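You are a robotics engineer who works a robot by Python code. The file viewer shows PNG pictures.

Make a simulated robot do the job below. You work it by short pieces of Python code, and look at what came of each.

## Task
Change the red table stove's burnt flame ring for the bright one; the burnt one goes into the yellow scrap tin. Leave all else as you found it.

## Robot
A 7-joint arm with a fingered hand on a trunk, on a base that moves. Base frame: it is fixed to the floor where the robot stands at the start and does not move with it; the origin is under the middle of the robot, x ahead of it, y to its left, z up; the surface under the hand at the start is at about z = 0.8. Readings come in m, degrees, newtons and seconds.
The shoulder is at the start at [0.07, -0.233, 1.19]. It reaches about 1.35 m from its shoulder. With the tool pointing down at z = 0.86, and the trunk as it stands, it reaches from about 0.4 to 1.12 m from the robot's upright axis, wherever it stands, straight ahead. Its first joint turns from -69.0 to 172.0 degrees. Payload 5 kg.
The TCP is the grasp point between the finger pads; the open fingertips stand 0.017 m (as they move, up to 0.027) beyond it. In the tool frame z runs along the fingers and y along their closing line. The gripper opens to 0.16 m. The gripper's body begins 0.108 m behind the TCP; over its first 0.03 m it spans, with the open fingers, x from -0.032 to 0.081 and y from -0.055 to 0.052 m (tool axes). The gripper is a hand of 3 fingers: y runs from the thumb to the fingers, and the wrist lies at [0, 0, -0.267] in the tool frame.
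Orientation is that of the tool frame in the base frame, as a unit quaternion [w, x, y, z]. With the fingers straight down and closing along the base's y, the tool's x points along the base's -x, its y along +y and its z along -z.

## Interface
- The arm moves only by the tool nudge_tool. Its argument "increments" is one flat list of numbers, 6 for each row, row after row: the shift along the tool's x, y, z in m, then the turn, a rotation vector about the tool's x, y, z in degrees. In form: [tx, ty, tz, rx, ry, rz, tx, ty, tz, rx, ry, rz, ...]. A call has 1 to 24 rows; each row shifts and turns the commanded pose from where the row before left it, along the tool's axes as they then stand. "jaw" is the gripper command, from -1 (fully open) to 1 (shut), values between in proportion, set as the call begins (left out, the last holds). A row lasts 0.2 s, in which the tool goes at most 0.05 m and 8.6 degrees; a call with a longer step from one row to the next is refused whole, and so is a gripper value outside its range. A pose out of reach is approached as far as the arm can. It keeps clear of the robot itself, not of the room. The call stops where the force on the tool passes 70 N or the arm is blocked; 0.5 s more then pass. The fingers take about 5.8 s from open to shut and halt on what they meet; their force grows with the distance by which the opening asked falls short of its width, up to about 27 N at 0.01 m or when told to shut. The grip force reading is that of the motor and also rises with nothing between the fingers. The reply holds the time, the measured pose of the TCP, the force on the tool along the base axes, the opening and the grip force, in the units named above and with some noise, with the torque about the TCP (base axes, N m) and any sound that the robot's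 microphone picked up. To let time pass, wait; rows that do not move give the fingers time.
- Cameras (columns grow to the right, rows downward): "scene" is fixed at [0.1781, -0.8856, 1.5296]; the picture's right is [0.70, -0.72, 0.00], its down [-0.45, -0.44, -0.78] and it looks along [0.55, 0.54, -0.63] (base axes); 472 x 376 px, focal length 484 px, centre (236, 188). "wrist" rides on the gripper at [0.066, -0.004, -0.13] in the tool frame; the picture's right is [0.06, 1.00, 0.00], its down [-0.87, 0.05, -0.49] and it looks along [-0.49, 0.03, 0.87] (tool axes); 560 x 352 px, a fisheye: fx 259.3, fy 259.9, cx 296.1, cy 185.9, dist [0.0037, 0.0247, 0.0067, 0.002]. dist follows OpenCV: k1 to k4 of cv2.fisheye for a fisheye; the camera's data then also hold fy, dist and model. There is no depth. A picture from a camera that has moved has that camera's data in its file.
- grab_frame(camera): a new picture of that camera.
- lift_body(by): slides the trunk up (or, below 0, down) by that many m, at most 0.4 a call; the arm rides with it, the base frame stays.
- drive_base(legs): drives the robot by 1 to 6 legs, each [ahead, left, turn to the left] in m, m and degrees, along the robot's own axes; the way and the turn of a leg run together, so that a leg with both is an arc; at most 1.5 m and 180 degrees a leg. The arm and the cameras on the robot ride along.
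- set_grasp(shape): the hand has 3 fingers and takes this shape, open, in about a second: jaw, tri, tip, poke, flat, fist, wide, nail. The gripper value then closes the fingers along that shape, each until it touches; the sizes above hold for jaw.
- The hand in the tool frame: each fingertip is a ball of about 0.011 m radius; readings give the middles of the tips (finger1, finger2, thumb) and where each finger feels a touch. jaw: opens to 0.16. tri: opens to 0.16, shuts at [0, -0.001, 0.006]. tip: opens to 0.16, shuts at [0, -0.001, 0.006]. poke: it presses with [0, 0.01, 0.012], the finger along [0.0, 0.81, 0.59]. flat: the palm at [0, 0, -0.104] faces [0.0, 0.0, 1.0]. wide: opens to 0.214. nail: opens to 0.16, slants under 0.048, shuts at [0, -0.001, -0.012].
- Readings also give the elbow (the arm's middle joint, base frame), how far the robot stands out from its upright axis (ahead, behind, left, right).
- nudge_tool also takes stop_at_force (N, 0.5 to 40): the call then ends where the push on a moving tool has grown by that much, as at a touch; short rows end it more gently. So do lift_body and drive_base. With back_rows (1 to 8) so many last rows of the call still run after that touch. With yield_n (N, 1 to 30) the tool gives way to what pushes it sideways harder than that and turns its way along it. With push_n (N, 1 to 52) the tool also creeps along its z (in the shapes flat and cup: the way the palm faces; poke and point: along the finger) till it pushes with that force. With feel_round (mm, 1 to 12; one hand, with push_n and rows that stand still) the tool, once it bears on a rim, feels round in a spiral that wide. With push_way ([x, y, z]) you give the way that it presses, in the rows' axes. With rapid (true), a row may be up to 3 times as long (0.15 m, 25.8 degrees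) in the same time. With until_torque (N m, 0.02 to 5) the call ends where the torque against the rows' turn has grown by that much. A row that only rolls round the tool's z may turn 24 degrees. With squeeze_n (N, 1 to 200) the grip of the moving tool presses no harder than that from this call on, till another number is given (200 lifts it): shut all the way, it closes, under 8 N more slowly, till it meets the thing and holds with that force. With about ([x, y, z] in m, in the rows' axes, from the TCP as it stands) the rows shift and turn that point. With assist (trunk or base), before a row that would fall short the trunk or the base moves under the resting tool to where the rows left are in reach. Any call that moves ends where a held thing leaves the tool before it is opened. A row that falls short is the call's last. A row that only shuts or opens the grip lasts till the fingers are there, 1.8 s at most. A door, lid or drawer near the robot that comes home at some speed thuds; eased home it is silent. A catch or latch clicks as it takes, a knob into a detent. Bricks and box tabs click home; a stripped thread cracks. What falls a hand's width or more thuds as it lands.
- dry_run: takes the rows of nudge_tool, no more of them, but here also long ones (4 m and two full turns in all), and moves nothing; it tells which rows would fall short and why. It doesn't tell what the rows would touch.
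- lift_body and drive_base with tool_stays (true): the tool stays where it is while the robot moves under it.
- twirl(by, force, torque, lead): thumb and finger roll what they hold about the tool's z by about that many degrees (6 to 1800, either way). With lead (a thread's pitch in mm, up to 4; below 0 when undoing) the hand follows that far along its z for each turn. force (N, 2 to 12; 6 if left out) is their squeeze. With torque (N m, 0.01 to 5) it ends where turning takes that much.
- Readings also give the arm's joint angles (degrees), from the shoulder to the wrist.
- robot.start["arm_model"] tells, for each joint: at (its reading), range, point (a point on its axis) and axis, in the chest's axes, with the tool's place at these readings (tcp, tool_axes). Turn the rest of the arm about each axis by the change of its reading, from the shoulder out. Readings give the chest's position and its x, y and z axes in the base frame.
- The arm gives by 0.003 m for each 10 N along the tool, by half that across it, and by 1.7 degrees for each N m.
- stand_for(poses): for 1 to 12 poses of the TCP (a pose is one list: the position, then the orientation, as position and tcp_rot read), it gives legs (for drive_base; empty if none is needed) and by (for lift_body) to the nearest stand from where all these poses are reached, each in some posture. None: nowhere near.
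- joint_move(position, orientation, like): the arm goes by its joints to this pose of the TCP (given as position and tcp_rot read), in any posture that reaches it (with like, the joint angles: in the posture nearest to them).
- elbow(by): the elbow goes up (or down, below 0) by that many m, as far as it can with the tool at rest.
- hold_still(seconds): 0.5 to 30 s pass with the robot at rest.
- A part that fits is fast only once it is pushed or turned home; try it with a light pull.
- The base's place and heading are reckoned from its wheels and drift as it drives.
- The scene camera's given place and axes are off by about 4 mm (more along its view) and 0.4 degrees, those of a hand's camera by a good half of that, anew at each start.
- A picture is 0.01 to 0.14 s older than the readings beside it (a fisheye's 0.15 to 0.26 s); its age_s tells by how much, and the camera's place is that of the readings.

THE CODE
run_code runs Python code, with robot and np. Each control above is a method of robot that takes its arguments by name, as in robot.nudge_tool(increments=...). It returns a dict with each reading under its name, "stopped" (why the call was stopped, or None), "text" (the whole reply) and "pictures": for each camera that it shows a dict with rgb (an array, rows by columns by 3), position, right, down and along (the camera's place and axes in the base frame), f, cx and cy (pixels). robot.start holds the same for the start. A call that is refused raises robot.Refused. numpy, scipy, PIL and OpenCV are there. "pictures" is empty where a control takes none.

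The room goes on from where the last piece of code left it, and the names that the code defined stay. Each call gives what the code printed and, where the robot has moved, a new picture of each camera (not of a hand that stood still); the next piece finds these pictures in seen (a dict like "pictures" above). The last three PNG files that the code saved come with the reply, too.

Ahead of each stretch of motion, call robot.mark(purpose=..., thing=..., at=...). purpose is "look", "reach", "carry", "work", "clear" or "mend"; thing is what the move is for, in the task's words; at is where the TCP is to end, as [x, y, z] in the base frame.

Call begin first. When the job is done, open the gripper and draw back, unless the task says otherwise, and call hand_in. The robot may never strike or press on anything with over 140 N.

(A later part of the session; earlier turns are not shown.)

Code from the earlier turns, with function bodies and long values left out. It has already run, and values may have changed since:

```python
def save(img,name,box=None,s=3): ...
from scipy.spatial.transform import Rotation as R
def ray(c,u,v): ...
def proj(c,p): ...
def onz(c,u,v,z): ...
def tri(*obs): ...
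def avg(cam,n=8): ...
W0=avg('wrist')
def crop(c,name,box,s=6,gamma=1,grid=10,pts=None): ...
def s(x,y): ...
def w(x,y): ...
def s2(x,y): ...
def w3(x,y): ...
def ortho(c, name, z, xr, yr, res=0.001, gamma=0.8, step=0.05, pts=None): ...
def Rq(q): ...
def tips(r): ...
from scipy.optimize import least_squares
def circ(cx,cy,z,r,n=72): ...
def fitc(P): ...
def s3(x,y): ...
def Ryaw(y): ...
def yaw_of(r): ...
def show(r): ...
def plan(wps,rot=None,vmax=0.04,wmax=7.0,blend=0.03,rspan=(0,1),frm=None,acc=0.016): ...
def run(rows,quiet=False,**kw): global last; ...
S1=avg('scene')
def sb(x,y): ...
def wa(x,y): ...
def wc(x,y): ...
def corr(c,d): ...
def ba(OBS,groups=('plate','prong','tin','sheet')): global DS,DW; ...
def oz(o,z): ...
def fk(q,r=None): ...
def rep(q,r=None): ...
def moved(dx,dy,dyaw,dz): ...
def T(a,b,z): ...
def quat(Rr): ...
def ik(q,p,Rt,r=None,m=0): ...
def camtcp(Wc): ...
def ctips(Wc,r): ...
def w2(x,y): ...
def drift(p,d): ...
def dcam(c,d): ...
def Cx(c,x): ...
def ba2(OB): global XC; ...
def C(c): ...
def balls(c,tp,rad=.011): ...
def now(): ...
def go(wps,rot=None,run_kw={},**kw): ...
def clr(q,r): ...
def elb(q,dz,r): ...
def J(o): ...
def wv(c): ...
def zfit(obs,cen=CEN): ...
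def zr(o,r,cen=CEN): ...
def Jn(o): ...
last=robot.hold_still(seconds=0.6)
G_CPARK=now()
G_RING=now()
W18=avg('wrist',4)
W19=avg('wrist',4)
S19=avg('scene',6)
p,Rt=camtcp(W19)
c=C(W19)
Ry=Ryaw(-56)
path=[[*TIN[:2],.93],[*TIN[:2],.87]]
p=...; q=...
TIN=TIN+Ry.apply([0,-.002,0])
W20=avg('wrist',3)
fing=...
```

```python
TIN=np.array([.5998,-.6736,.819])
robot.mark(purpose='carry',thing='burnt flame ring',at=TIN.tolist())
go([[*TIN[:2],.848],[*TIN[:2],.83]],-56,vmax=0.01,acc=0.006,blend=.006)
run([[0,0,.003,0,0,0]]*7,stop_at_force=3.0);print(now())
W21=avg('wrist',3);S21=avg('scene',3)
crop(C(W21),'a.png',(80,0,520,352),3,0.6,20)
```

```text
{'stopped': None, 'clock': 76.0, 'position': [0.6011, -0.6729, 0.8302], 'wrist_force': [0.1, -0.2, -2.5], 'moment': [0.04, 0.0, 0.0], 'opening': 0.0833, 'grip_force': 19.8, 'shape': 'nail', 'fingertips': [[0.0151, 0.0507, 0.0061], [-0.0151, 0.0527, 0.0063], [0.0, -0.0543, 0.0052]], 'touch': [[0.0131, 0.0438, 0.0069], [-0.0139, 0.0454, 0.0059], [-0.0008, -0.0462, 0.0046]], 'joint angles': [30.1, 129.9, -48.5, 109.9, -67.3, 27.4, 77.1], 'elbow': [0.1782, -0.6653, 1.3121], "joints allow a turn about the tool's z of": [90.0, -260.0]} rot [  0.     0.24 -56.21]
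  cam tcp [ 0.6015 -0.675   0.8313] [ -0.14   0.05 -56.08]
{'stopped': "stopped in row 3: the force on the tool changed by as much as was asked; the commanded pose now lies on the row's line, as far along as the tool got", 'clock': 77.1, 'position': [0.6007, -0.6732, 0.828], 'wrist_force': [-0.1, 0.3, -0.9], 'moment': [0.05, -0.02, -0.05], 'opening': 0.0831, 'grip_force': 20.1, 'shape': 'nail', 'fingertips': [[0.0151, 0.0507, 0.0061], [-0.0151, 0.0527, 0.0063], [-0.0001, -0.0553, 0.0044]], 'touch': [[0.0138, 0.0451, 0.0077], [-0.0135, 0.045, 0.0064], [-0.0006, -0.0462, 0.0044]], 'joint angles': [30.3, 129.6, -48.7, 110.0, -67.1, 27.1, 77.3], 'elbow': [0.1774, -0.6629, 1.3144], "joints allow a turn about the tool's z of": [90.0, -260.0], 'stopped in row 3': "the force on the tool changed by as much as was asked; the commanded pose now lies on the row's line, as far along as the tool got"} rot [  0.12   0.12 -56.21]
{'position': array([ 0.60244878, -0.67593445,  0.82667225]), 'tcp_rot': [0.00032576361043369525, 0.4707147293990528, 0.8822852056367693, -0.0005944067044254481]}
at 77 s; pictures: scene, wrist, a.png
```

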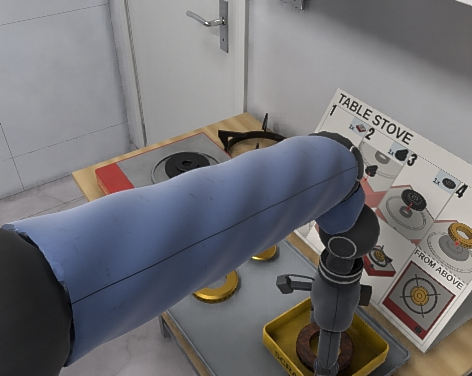

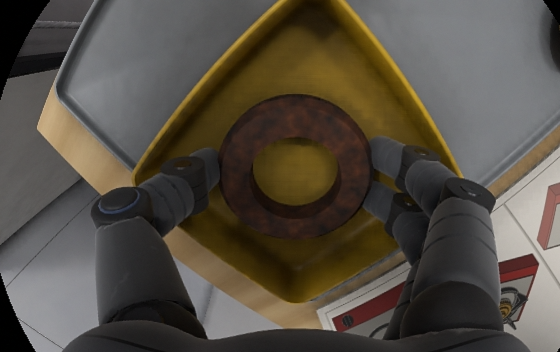

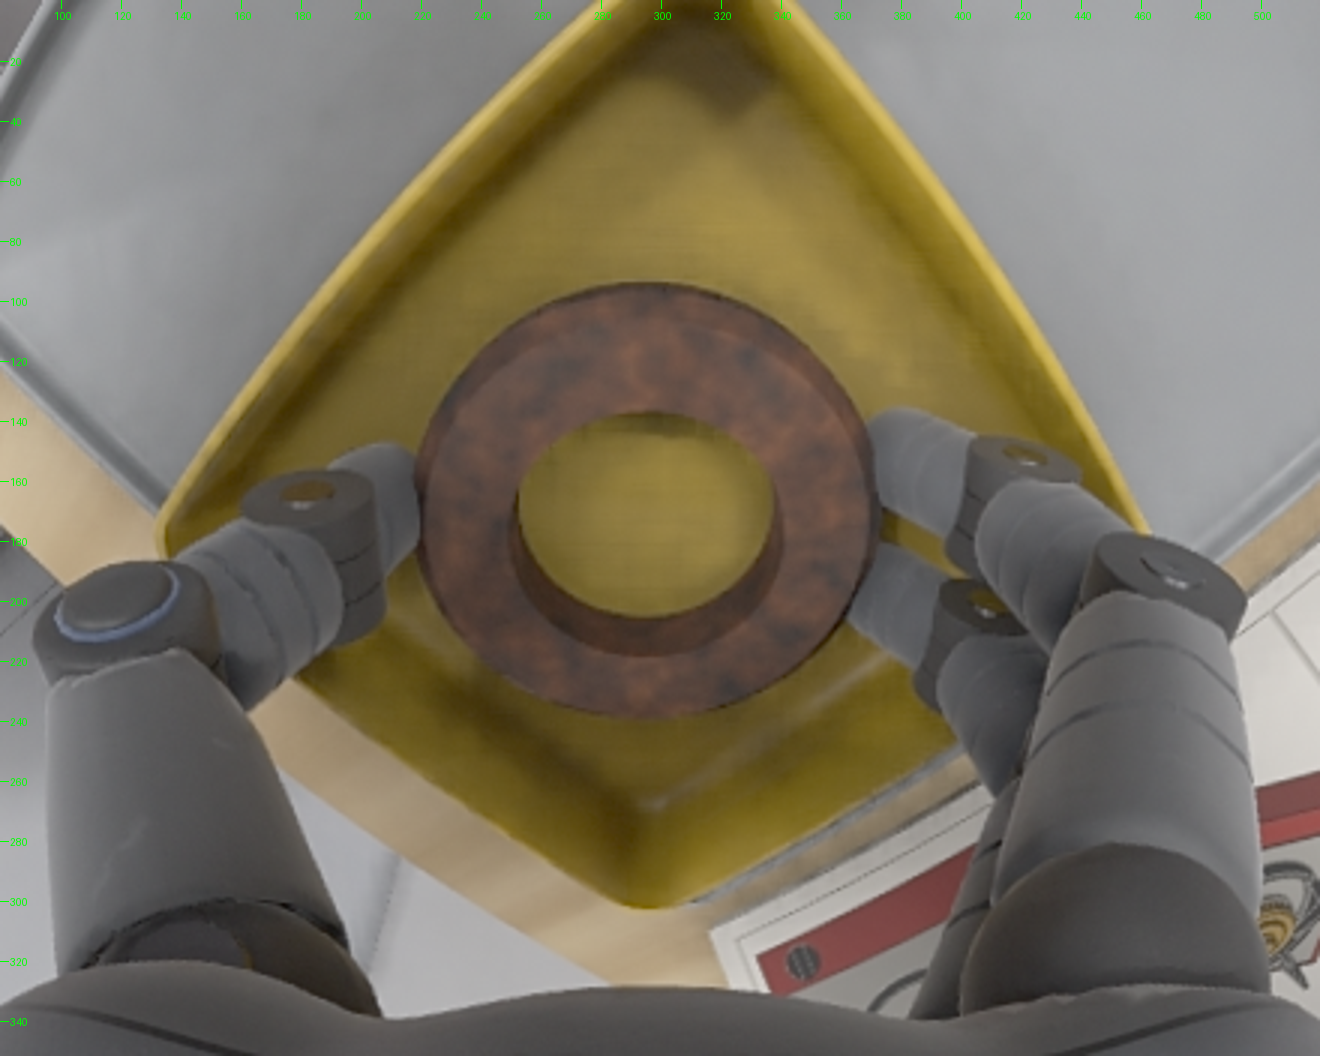

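```python
n=now()['position']
robot.mark(purpose='clear',thing='burnt flame ring',at=[float(n[0]),float(n[1]),.88])
run(np.zeros((1,6)),jaw=Jn(0.10))
NEW=np.array([.5725,-.437])
robot.mark(purpose='reach',thing='bright flame ring',at=[*NEW,.823])
if last['grip_force']<1:
    go([[n[0],n[1],.895],[*NEW,.895],[*NEW,.86]],-12.7,vmax=0.025,acc=0.008,blend=[.025,.02],rspan=(.15,.92))
W22=avg('wrist',4);S22=avg('scene',4);r22=last
crop(C(W22),'a.png',(170,40,430,240),5,0.7,10,[circ(*NEW,.82,.0266),circ(*NEW,.816,.047)])
```

```text
{'stopped': None, 'clock': 78.5, 'position': [0.5997, -0.6732, 0.8275], 'wrist_force': [-0.2, 0.1, 0.6], 'mean force': [-0.18, -0.17, -0.48], 'moment': [0.04, -0.07, 0.0], 'opening': 0.0995, 'grip_force': 0.0, 'shape': 'nail', 'fingertips': [[0.0155, 0.0605, 0.0066], [-0.0148, 0.06, 0.0068], [0.0003, -0.0612, 0.005]], 'touch': [[0.0147, 0.0631, 0.0197], None, None], 'joint angles': [30.3, 129.7, -48.7, 110.1, -67.1, 27.1, 77.4], 'elbow': [0.1774, -0.6629, 1.3144], "joints allow a turn about the tool's z of": [90.0, -260.0]} rot [  0.12   0.12 -56.21]
{'stopped': None, 'clock': 82.2, 'position': [0.5715, -0.4367, 0.86], 'wrist_force': [-1.0, 0.3, 0.4], 'moment': [0.01, -0.01, -0.03], 'opening': 0.0995, 'grip_force': 0.0, 'shape': 'nail', 'fingertips': [[0.0153, 0.0603, 0.006], [-0.0146, 0.0613, 0.0065], [0.0003, -0.0612, 0.005]], 'joint angles': [24.2, 130.9, -26.6, 132.3, -65.8, 28.9, 64.9], 'elbow': [0.2031, -0.6385, 1.3458], "joints allow a turn about the tool's z of": [100.0, -240.0]} rot [  0.34   0.34 -12.97]
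  cam tcp [ 0.5738 -0.4363  0.8611] [  0.35   0.14 -12.94]
at 82 s; pictures: scene, wrist, a.png
```

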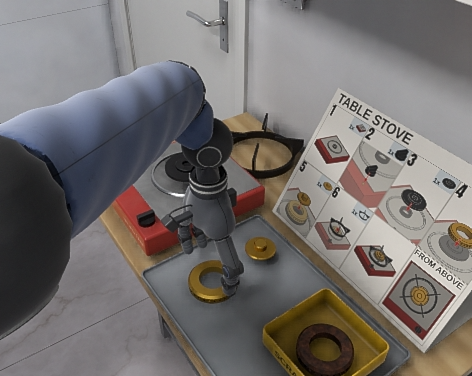

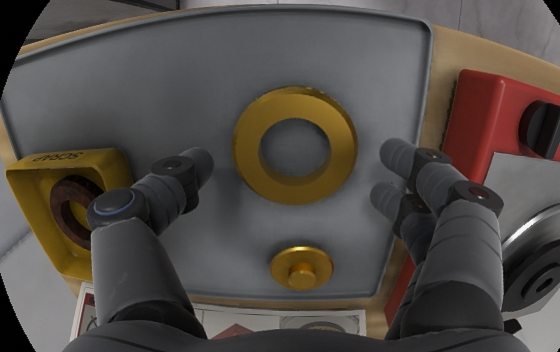

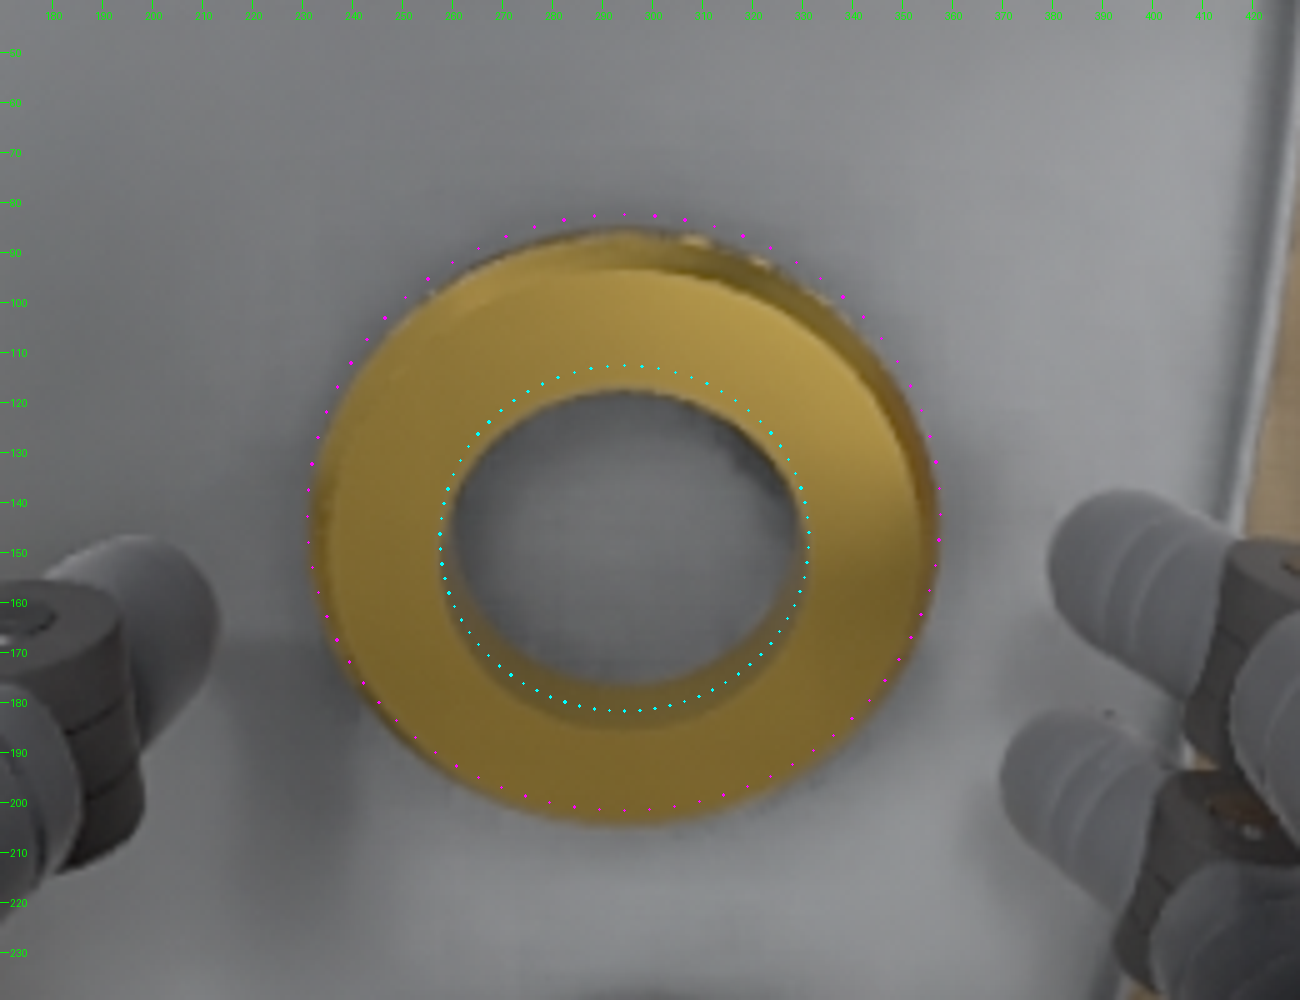

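```python
def cv(c,o,sc): return lambda x,y:(c,o[0]+x/sc-.5,o[1]+y/sc-.5)
f=cv(W22,(170,40),5)
for z in (.817,.82,.823): print(z,fitc([oz(f(*p),z) for p in[(625,389),(625,731),(441,560),(810,560)]]))
f=cv(W18,(170,60),5)
print('burnt',fitc([oz(f(*p),.899) for p in[(632,386),(632,797),(400,590),(864,590)]]))
NEW=np.array([.5753,-.4378])
robot.mark(purpose='reach',thing='bright flame ring',at=[*NEW,.823])
go([[NEW[0]+.0005,NEW[1]-.0005,.827]],-12.7,dict(jaw=Jn(0.106)),vmax=0.01,acc=0.005)
run(np.zeros((6,6)),push_n=3);print(now())
run(np.zeros((12,6)),jaw=1,squeeze_n=20,push_n=3);print(now())
W23=avg('wrist',4);r23=last
crop(C(W23),'a.png',(170,60,430,260),5,0.7,10)
```

```text
0.817 [ 0.577  -0.4376  0.0272  0.0001]
0.82 [ 0.5758 -0.4374  0.0267  0.0001]
0.823 [ 0.5746 -0.4373  0.0263  0.0001]
burnt [ 0.7212 -0.2044  0.0269  0.0001]
{'stopped': None, 'clock': 83.7, 'position': [0.5748, -0.4398, 0.8281], 'wrist_force': [-1.1, 0.3, 0.9], 'moment': [0.0, -0.02, -0.03], 'opening': 0.1023, 'grip_force': 0.0, 'shape': 'nail', 'fingertips': [[0.0147, 0.0627, 0.0062], [-0.0156, 0.0631, 0.0056], [0.0003, -0.0641, 0.0049]], 'joint angles': [23.5, 128.5, -28.7, 133.0, -64.9, 24.6, 65.6], 'elbow': [0.2177, -0.6496, 1.3311], "joints allow a turn about the tool's z of": [100.0, -240.0]} rot [  0.11   0.11 -12.97]
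  cam tcp [ 0.5772 -0.44    0.8279] [  0.05  -0.18 -12.95]
{'stopped': None, 'clock': 85.2, 'position': [0.5748, -0.4391, 0.8227], 'wrist_force': [-0.3, -0.3, 1.6], 'mean force': [-0.06, 0.0, 0.26], 'moment': [0.1, -0.01, 0.04], 'opening': 0.1022, 'grip_force': 0.0, 'shape': 'nail', 'fingertips': [[0.0147, 0.0627, 0.0062], [-0.0156, 0.0631, 0.0056], [0.0003, -0.0641, 0.0049]], 'touch': [None, [-0.0137, 0.0659, 0.018], None], 'joint angles': [23.5, 128.2, -29.1, 133.1, -64.7, 24.1, 65.7], 'elbow': [0.2195, -0.651, 1.3296], "joints allow a turn about the tool's z of": [100.0, -240.0]} rot [  0.23   0.11 -12.86]
{'position': array([ 0.57629844, -0.43922836,  0.82194421]), 'tcp_rot': [0.0018794657509237991, 0.11246692075740497, 0.9936531170358703, 0.0010688071564804468]}
{'stopped': None, 'clock': 88.8, 'position': [0.5749, -0.4391, 0.8227], 'wrist_force': [1.0, 2.4, 2.3], 'mean force': [0.75, 1.98, 3.18], 'moment': [0.36, -0.06, 0.0], 'opening': 0.0846, 'grip_force': 20.4, 'shape': 'nail', 'fingertips': [[0.016, 0.053, 0.0064], [-0.0147, 0.0533, 0.0064], [-0.0004, -0.055, 0.0052]], 'touch': [[0.0141, 0.0472, 0.0093], [-0.0139, 0.0476, 0.0079], [-0.0007, -0.046, 0.0056]], 'joint angles': [24.0, 128.1, -29.5, 133.0, -64.5, 24.3, 65.5], 'elbow': [0.2215, -0.6522, 1.3257], "joints allow a turn about the tool's z of": [100.0, -240.0]} rot [  0.69   0.   -12.97]
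{'position': array([ 0.57583897, -0.4400025 ,  0.82329597]), 'tcp_rot': [0.002397615736297505, 0.11242880683237766, 0.9936458172199618, 0.004690922542871773]}
at 89 s; pictures: scene, wrist, a.png
```

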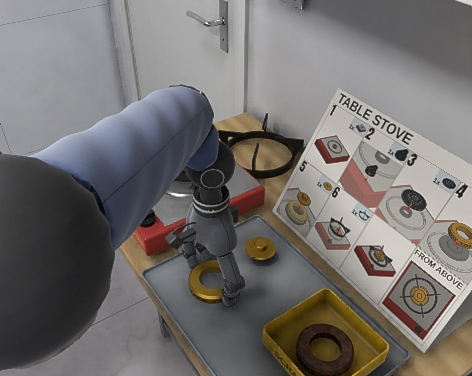

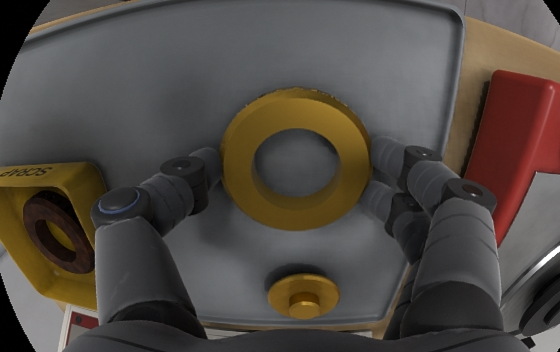

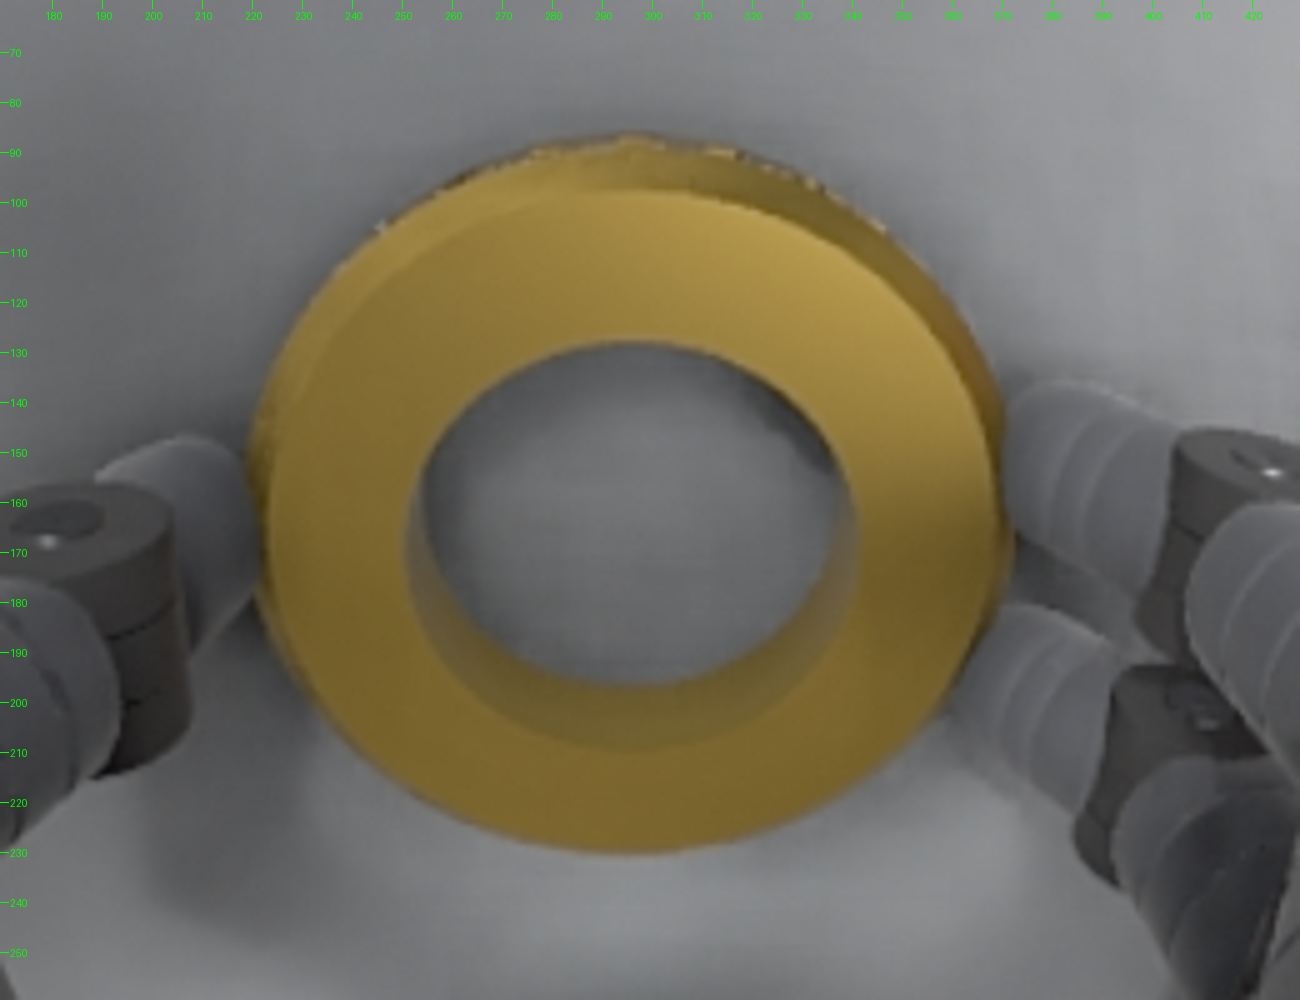

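```python
n=now()['position']
robot.mark(purpose='carry',thing='bright flame ring',at=[.7195,-.2055,.902])
go([[n[0],n[1],.94],[.7195,-.2055,.94],[.7195,-.2055,.917]],-12.7,vmax=0.028,acc=0.007,blend=[.05,.012])
W24=avg('wrist',6);S24=avg('scene',4);r24=last
crop(C(W24),'a.png',(205,70,390,240),7,0.5,10)
crop(C(S24),'b.png',(140,110,240,200),10,0.6,10)
```

```text
{'stopped': None, 'clock': 92.9, 'position': [0.7189, -0.2037, 0.9116], 'wrist_force': [0.2, 0.4, -2.4], 'moment': [0.02, 0.02, -0.02], 'opening': 0.0846, 'grip_force': 20.1, 'shape': 'nail', 'fingertips': [[0.0146, 0.052, 0.0056], [-0.015, 0.0513, 0.006], [-0.0004, -0.055, 0.0052]], 'touch': [[0.0133, 0.0444, 0.0055], [-0.0143, 0.045, 0.0056], [-0.0012, -0.047, 0.0052]], 'joint angles': [-14.6, 135.1, 17.7, 120.0, -63.9, 35.3, 85.5], 'elbow': [0.4216, -0.5031, 1.3957], "joints allow a turn about the tool's z of": [90.0, -260.0]} rot [ -0.57   0.46 -12.52]
  cam tcp [ 0.7208 -0.2043  0.9116] [ -0.61   0.38 -12.54]
at 93 s; pictures: scene, wrist, a.png, b.png
```

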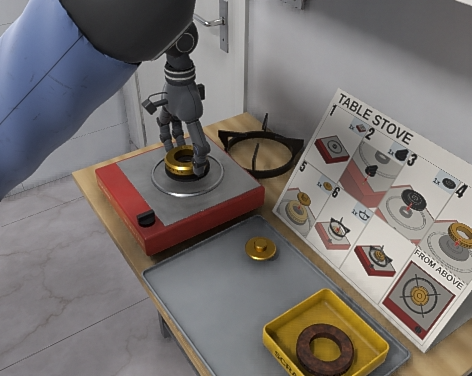

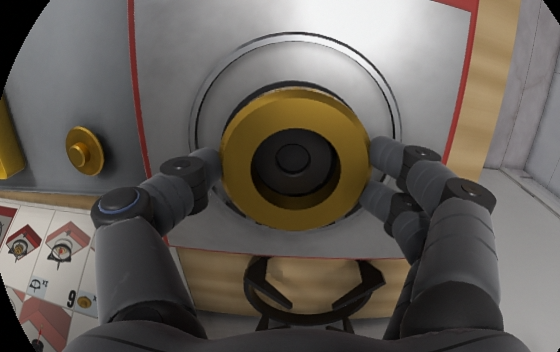

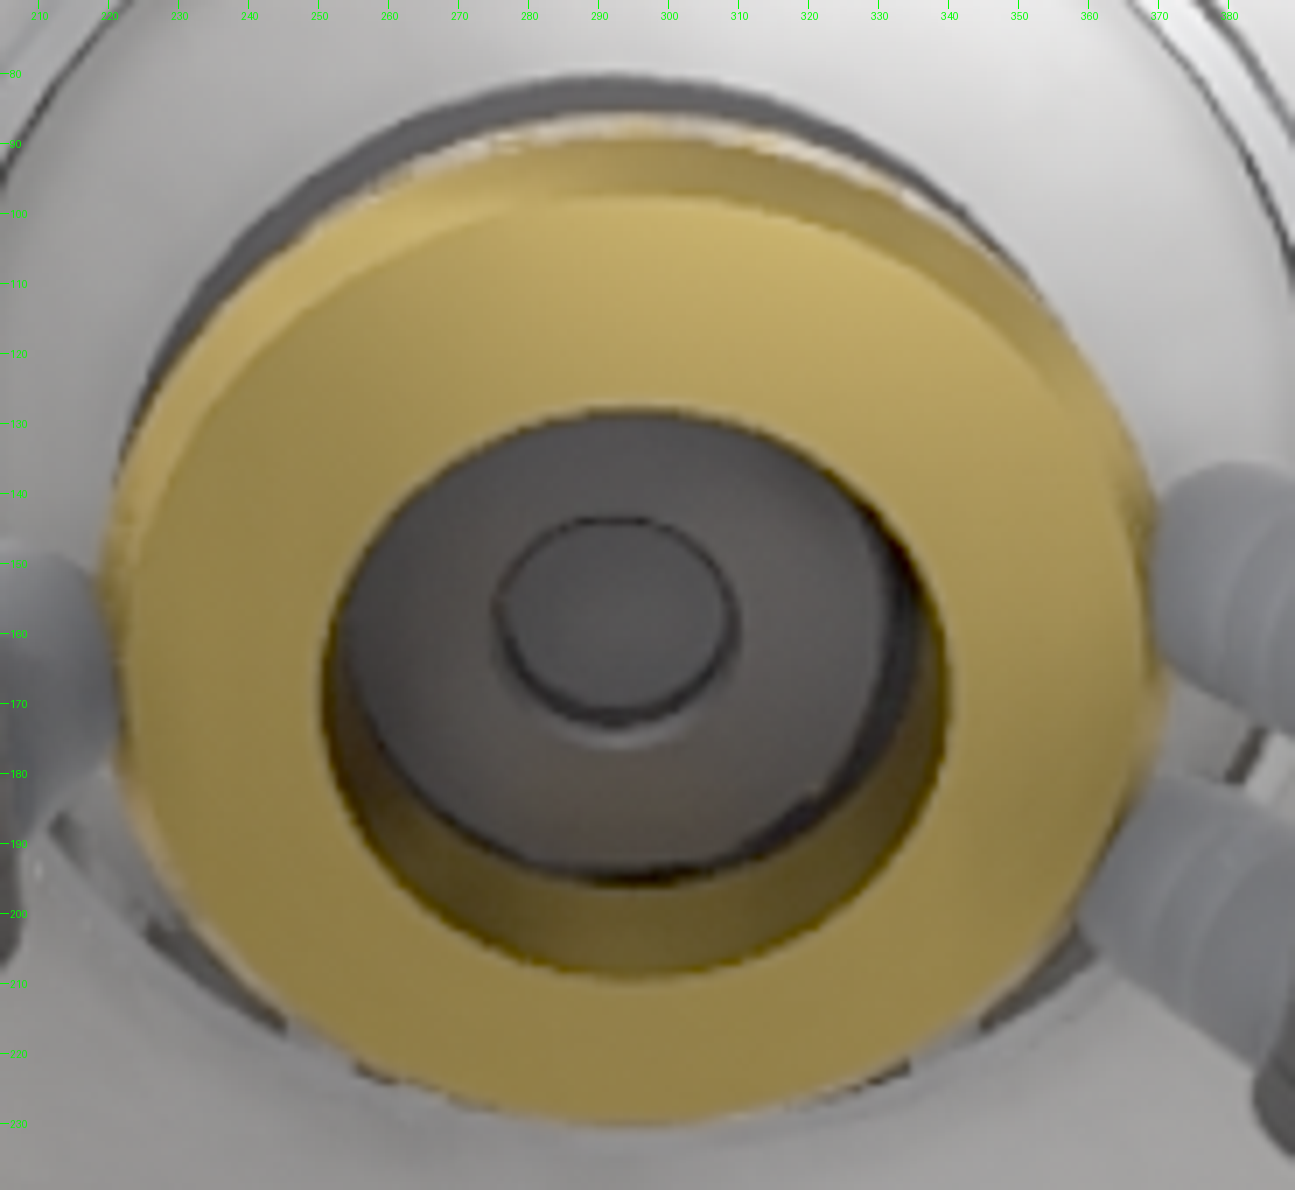

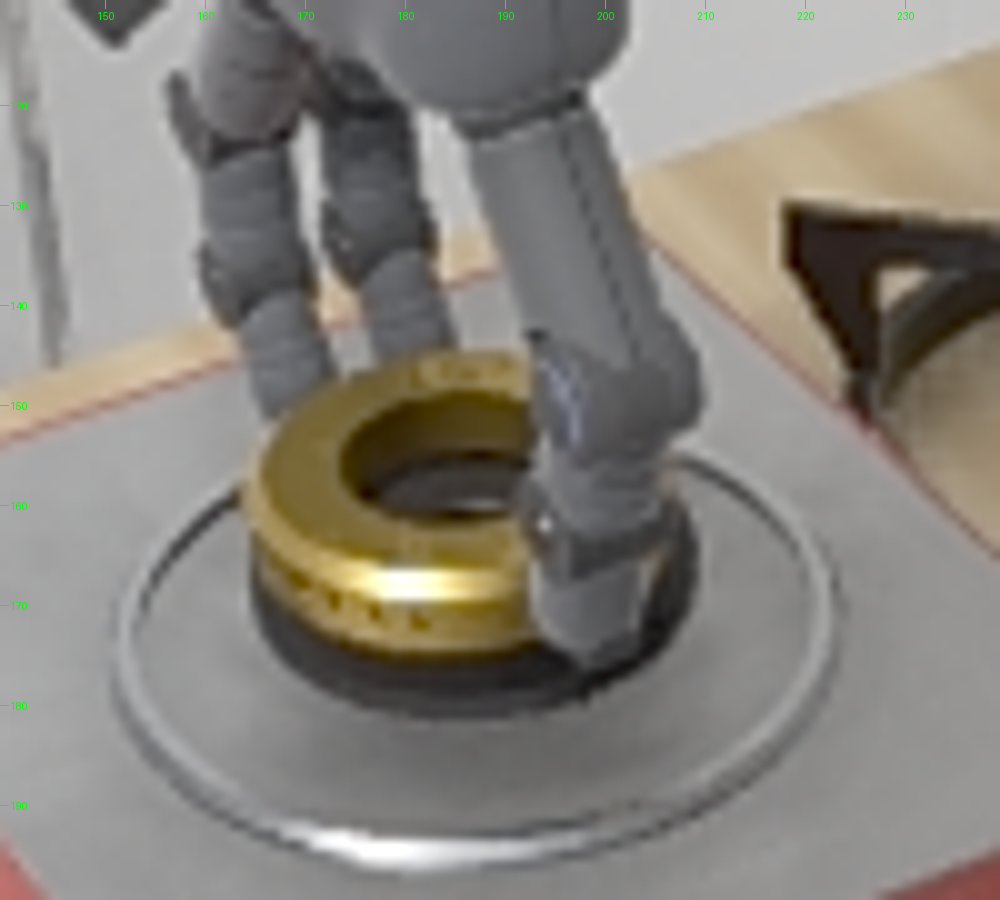

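```python
from scipy.ndimage import map_coordinates,gaussian_filter
def edges(c,cen,r,angs,win=3,chan=None,sign=0):
    img=np.asarray(c['rgb'],float)**0.5
    g=gaussian_filter(img@(np.array(chan) if chan else np.ones(3)/3),0.6);out=[]
    for a in np.radians(angs):
        d=np.array([np.cos(a),np.sin(a),0]);p=proj(c,cen+r*d)[0];t=proj(c,cen+r*np.array([np.cos(a+.01),np.sin(a+.01),0]))[0]-p
        nrm=np.array([t[1],-t[0]]);nrm/=np.linalg.norm(nrm)
        if nrm@(proj(c,cen+1.05*r*d)[0]-p)<0:nrm=-nrm
        ss=np.arange(-win,win+.01,.1);P_=p+ss[:,None]*nrm
        v=np.gradient(map_coordinates(g,[P_[:,1],P_[:,0]],order=3));v=abs(v) if sign==0 else v*sign
        out.append(P_[np.argmax(v)])
    return np.array(out)
def fit_z(c,uv,z,r=None):
    P_=np.array([onz(c,u,v,z) for u,v in uv])[:,:2];x0=fitc(P_)
    o=least_squares(lambda x:np.linalg.norm(P_-x[:2],axis=1)-(r or x[2]),x0[:3],loss='soft_l1',f_scale=.0002)
    return np.round(np.r_[o.x,np.median(abs(o.fun))],5)
def fit_r(c,uv,z0,r):
    def f(x): return np.linalg.norm(np.array([onz(c,u,v,x[2]) for u,v in uv])[:,:2]-x[:2],axis=1)-r
    o=least_squares(f,np.r_[fit_z(c,uv,z0)[:2],z0],loss='soft_l1',f_scale=.0002);return np.round(np.r_[o.x,np.median(abs(o.fun))],5)
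A=np.arange(0,360,8)
c=C(W18);e=edges(c,np.array([.7212,-.2044,.899]),.0269,A,2,[1,0,0],1);print('W18 hole',fit_z(c,e,.899))
f=cv(W18,(170,60),5)
for z in(.883,.886,.889): print(z,'W18 socket floor',fitc([oz(f(*p),z) for p in[(545,552),(715,552),(630,620),(570,600),(690,600)]]),'boss',fitc([oz(f(*p),z) for p in[(422,550),(836,550),(630,738),(480,682),(778,682)]]))
c=C(W24);f=cv(W24,(205,70),7)
h=fitc([oz(f(*p),.909) for p in[(635,407),(635,982),(320,700),(950,700)]]);print(h)
e=edges(c,np.r_[h[:2],.909],h[2],A,2,[1,1,0],1);hh=fit_r(c,e,.909,.0269);print('hole',hh)
print('hole bottom',fitc([oz(f(*p),hh[2]-.016) for p in[(635,888),(338,660),(922,660),(420,808),(845,808)]]))
for z in(.883,.886,.889): print(z,'socket floor',fitc([oz(f(*p),z) for p in[(503,618),(727,618),(615,708),(535,682),(695,682)]]),'boss',fitc([oz(f(*p),z) for p in[(885,620),(342,640),(615,873),(800,800),(430,800)]]))
c=C(W23);f=cv(W23,(170,60),5);h=fitc([oz(f(*p),.82) for p in[(632,340),(632,752),(402,545),(860,545)]]);print('on tray',h)
```

```text
W18 hole [ 0.72128 -0.20444  0.02688  0.00009]
0.883 W18 socket floor [ 0.7207 -0.2044  0.0108  0.0001] boss [ 0.7233 -0.205   0.0265  0.0001]
0.886 W18 socket floor [ 0.7193 -0.2042  0.0106  0.0001] boss [ 0.7219 -0.2048  0.0259  0.0001]
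0.889 W18 socket floor [ 0.7179 -0.204   0.0104  0.0001] boss [ 0.7204 -0.2045  0.0254  0.0001]
[ 0.7192 -0.2048  0.0265  0.0001]
hole [ 0.7204  -0.20505  0.90643  0.00008]
hole bottom [ 0.7195 -0.2054  0.0276  0.0001]
0.883 socket floor [ 0.7197 -0.207   0.0109  0.0002] boss [ 0.7225 -0.2077  0.0264  0.0002]
0.886 socket floor [ 0.7185 -0.2068  0.0107  0.0002] boss [ 0.7212 -0.2074  0.026   0.0002]
0.889 socket floor [ 0.7173 -0.2065  0.0105  0.0002] boss [ 0.72   -0.2072  0.0255  0.0002]
on tray [ 0.5746 -0.4402  0.0269  0.0001]
at 93 s; pictures: none, as the robot has not moved
```

```python
n=now();print(yaw_of({'tcp_rot':quat(camtcp(W23)[1])}),yaw_of(n))
Rg=R.from_rotvec([0.9,-0.6,0],degrees=True)*Rq(n['tcp_rot'])
p=n['position']+[-0.0002,-0.0022,0]
rows=plan([p],Rg,frm=n,vmax=0.0012,acc=0.0012)
run(np.r_[rows,[[0,0,.002,0,0,0]]*7],stop_at_force=4);print(now(),yaw_of(now()))
W25=avg('wrist',6);S25=avg('scene',6);r25=last
crop(C(W25),'a.png',(205,70,390,240),7,0.5,10)
crop(C(S25),'b.png',(140,110,240,200),10,0.6,10)
```

```text
[  0.54  -0.28 -12.91] [ -0.61   0.38 -12.54]
{'stopped': "stopped in row 9: the force on the tool changed by as much as was asked; the commanded pose now lies on the row's line, as far along as the tool got", 'clock': 95.2, 'position': [0.7176, -0.2055, 0.9023], 'wrist_force': [1.5, 2.5, 0.1], 'moment': [0.09, -0.05, 0.01], 'opening': 0.0846, 'grip_force': 19.9, 'shape': 'nail', 'fingertips': [[0.0146, 0.052, 0.0056], [-0.0147, 0.0531, 0.0055], [-0.0004, -0.055, 0.0052]], 'touch': [[0.0125, 0.0454, 0.0051], [-0.0143, 0.0448, 0.006], [-0.0016, -0.0463, 0.0054]], 'joint angles': [-14.3, 133.7, 17.3, 120.9, -63.3, 33.8, 85.9], 'elbow': [0.4183, -0.5143, 1.3892], "joints allow a turn about the tool's z of": [90.0, -260.0], 'stopped in row 9':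 "the force on the tool changed by as much as was asked; the commanded pose now lies on the row's line, as far along as the tool got"} rot [  0.46  -0.11 -12.63]
{'position': array([ 0.71943544, -0.20612998,  0.90222571]), 'tcp_rot': [0.0025849192640505325, 0.10905473444953083, 0.9940242158403287, 0.004030063220376119]} [  0.46  -0.3  -12.52]
at 95 s; pictures: scene, wrist, a.png, b.png
```

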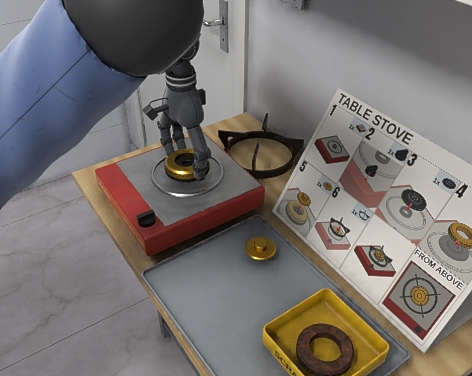

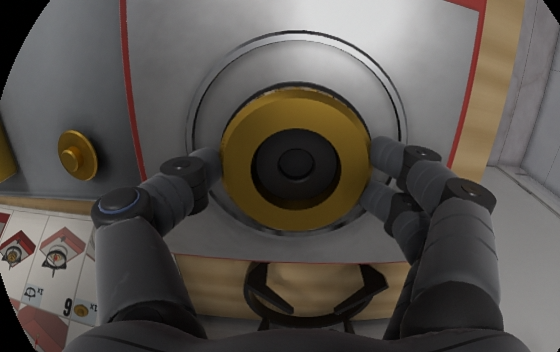

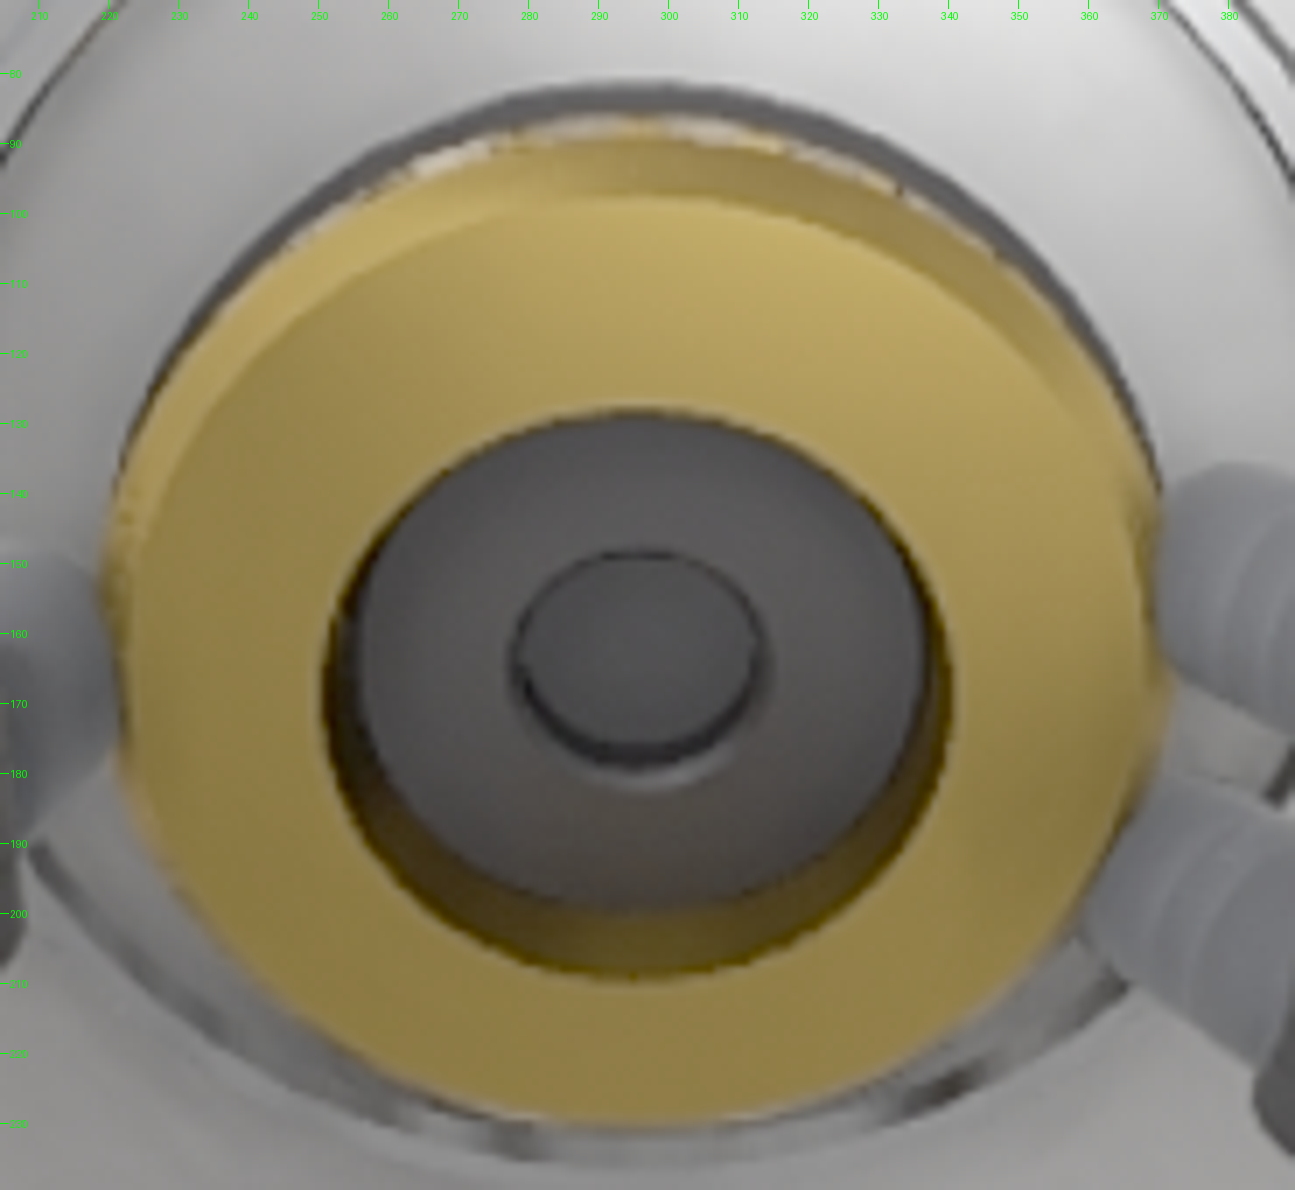

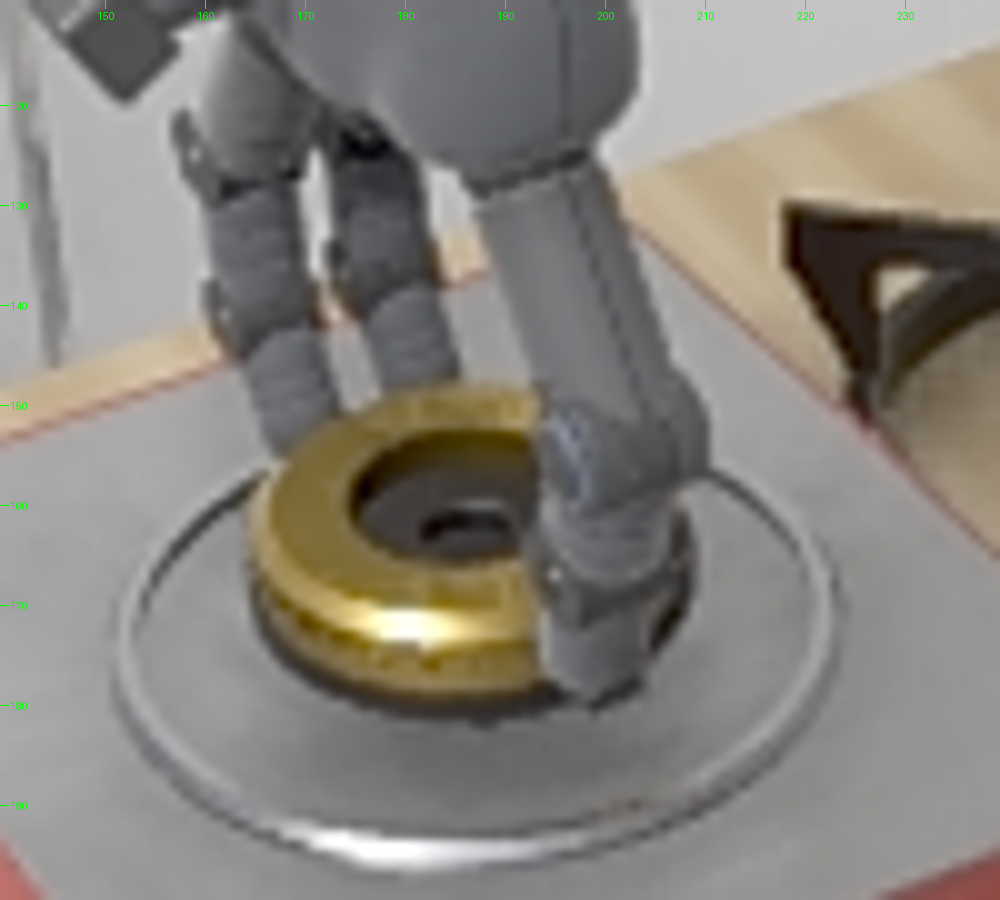

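```python
robot.mark(purpose='work',thing='bright flame ring',at=[.72,-.2055,.902])
run([[-.0006,.001,0,0,0,0]]+[[0]*6]*3,push_n=7);n=now();print(n)
robot.mark(purpose='clear',thing='bright flame ring',at=[.72,-.2055,.94])
run(np.zeros((1,6)),jaw=Jn(0.105))
n=now()['position']
go([[n[0],n[1],.94]],-12.7,vmax=0.015,acc=0.008)
W26=avg('wrist',4);S26=avg('scene',4)
cp=G_CPARK['position']
robot.mark(purpose='reach',thing='burner cap',at=cp.round(4).tolist())
go([[cp[0],cp[1],.945],[cp[0],cp[1],.862]],-12.7,dict(jaw=Jn(0.031)),vmax=0.016,acc=0.008,blend=.06)
W27=avg('wrist',4);S27=avg('scene',4);r27=last
crop(C(W26),'a.png',(205,60,390,230),6,0.6,10)
crop(C(W27),'b.png',(205,70,390,240),7,0.7,10)
```

```text
{'stopped': None, 'clock': 96.2, 'position': [0.7187, -0.2059, 0.9016], 'wrist_force': [-2.2, -1.1, 5.2], 'mean force': [-1.61, -1.0, 4.08], 'moment': [0.1, -0.01, 0.0], 'opening': 0.0846, 'grip_force': 20.1, 'shape': 'nail', 'fingertips': [[0.0146, 0.052, 0.0056], [-0.0144, 0.0521, 0.0058], [-0.0004, -0.055, 0.0052]], 'touch': [[0.0129, 0.0449, 0.0055], [-0.014, 0.0446, 0.0061], [-0.001, -0.0468, 0.0054]], 'joint angles': [-14.6, 133.8, 17.4, 120.8, -63.2, 33.7, 85.9], 'elbow': [0.4207, -0.514, 1.3846], "joints allow a turn about the tool's z of": [90.0, -260.0]} rot [  0.46   0.   -12.52]
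{'position': array([ 0.72012359, -0.20555017,  0.90042107]), 'tcp_rot': [0.002545679465723078, 0.10893014692488093, 0.9940385614149854, 0.003883429799546385]}
{'stopped': None, 'clock': 98.5, 'position': [0.7189, -0.2058, 0.9019], 'wrist_force': [0.2, -0.4, -0.6], 'mean force': [0.12, 0.37, -0.17], 'moment': [0.03, -0.02, -0.01], 'opening': 0.1042, 'grip_force': 0.0, 'shape': 'nail', 'fingertips': [[0.0146, 0.0633, 0.0065], [-0.0157, 0.0625, 0.0055], [0.0, -0.0637, 0.0047]], 'joint angles': [-14.6, 134.0, 17.4, 120.8, -63.3, 33.8, 85.9], 'elbow': [0.4182, -0.5116, 1.3871], "joints allow a turn about the tool's z of": [90.0, -260.0]} rot [  0.23  -0.11 -12.63]
{'stopped': None, 'clock': 99.7, 'position': [0.7195, -0.2051, 0.9362], 'wrist_force': [0.0, 0.2, -0.2], 'moment': [-0.01, 0.0, -0.02], 'opening': 0.1041, 'grip_force': 0.0, 'shape': 'nail', 'fingertips': [[0.0146, 0.0633, 0.0065], [-0.0157, 0.0625, 0.0055], [0.0, -0.0637, 0.0047]], 'joint angles': [-12.5, 135.3, 17.8, 119.3, -64.8, 37.0, 84.5], 'elbow': [0.4075, -0.5041, 1.4005], "joints allow a turn about the tool's z of": [90.0, -260.0]} rot [  0.23  -0.23 -12.63]
  cam tcp [ 0.7204 -0.2054  0.9352] [  0.16  -0.19 -12.5 ]
{'stopped': None, 'clock': 104.5, 'position': [0.6906, -0.4528, 0.864], 'wrist_force': [0.2, 0.3, 1.0], 'moment': [0.01, 0.02, 0.01], 'opening': 0.0318, 'grip_force': 0.1, 'shape': 'nail', 'fingertips': [[0.015, 0.026, -0.0118], [-0.0151, 0.026, -0.0117], [0.0, -0.028, -0.0135]], 'joint angles': [9.2, 126.3, -15.9, 117.2, -68.4, 29.3, 58.9], 'elbow': [0.303, -0.6264, 1.3361], "joints allow a turn about the tool's z of": [110.0, -240.0]} rot [  0.     0.34 -12.63]
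  cam tcp [ 0.6928 -0.4517  0.863 ] [  0.07   0.19 -12.59]
at 104 s; pictures: scene, wrist, a.png, b.png
```

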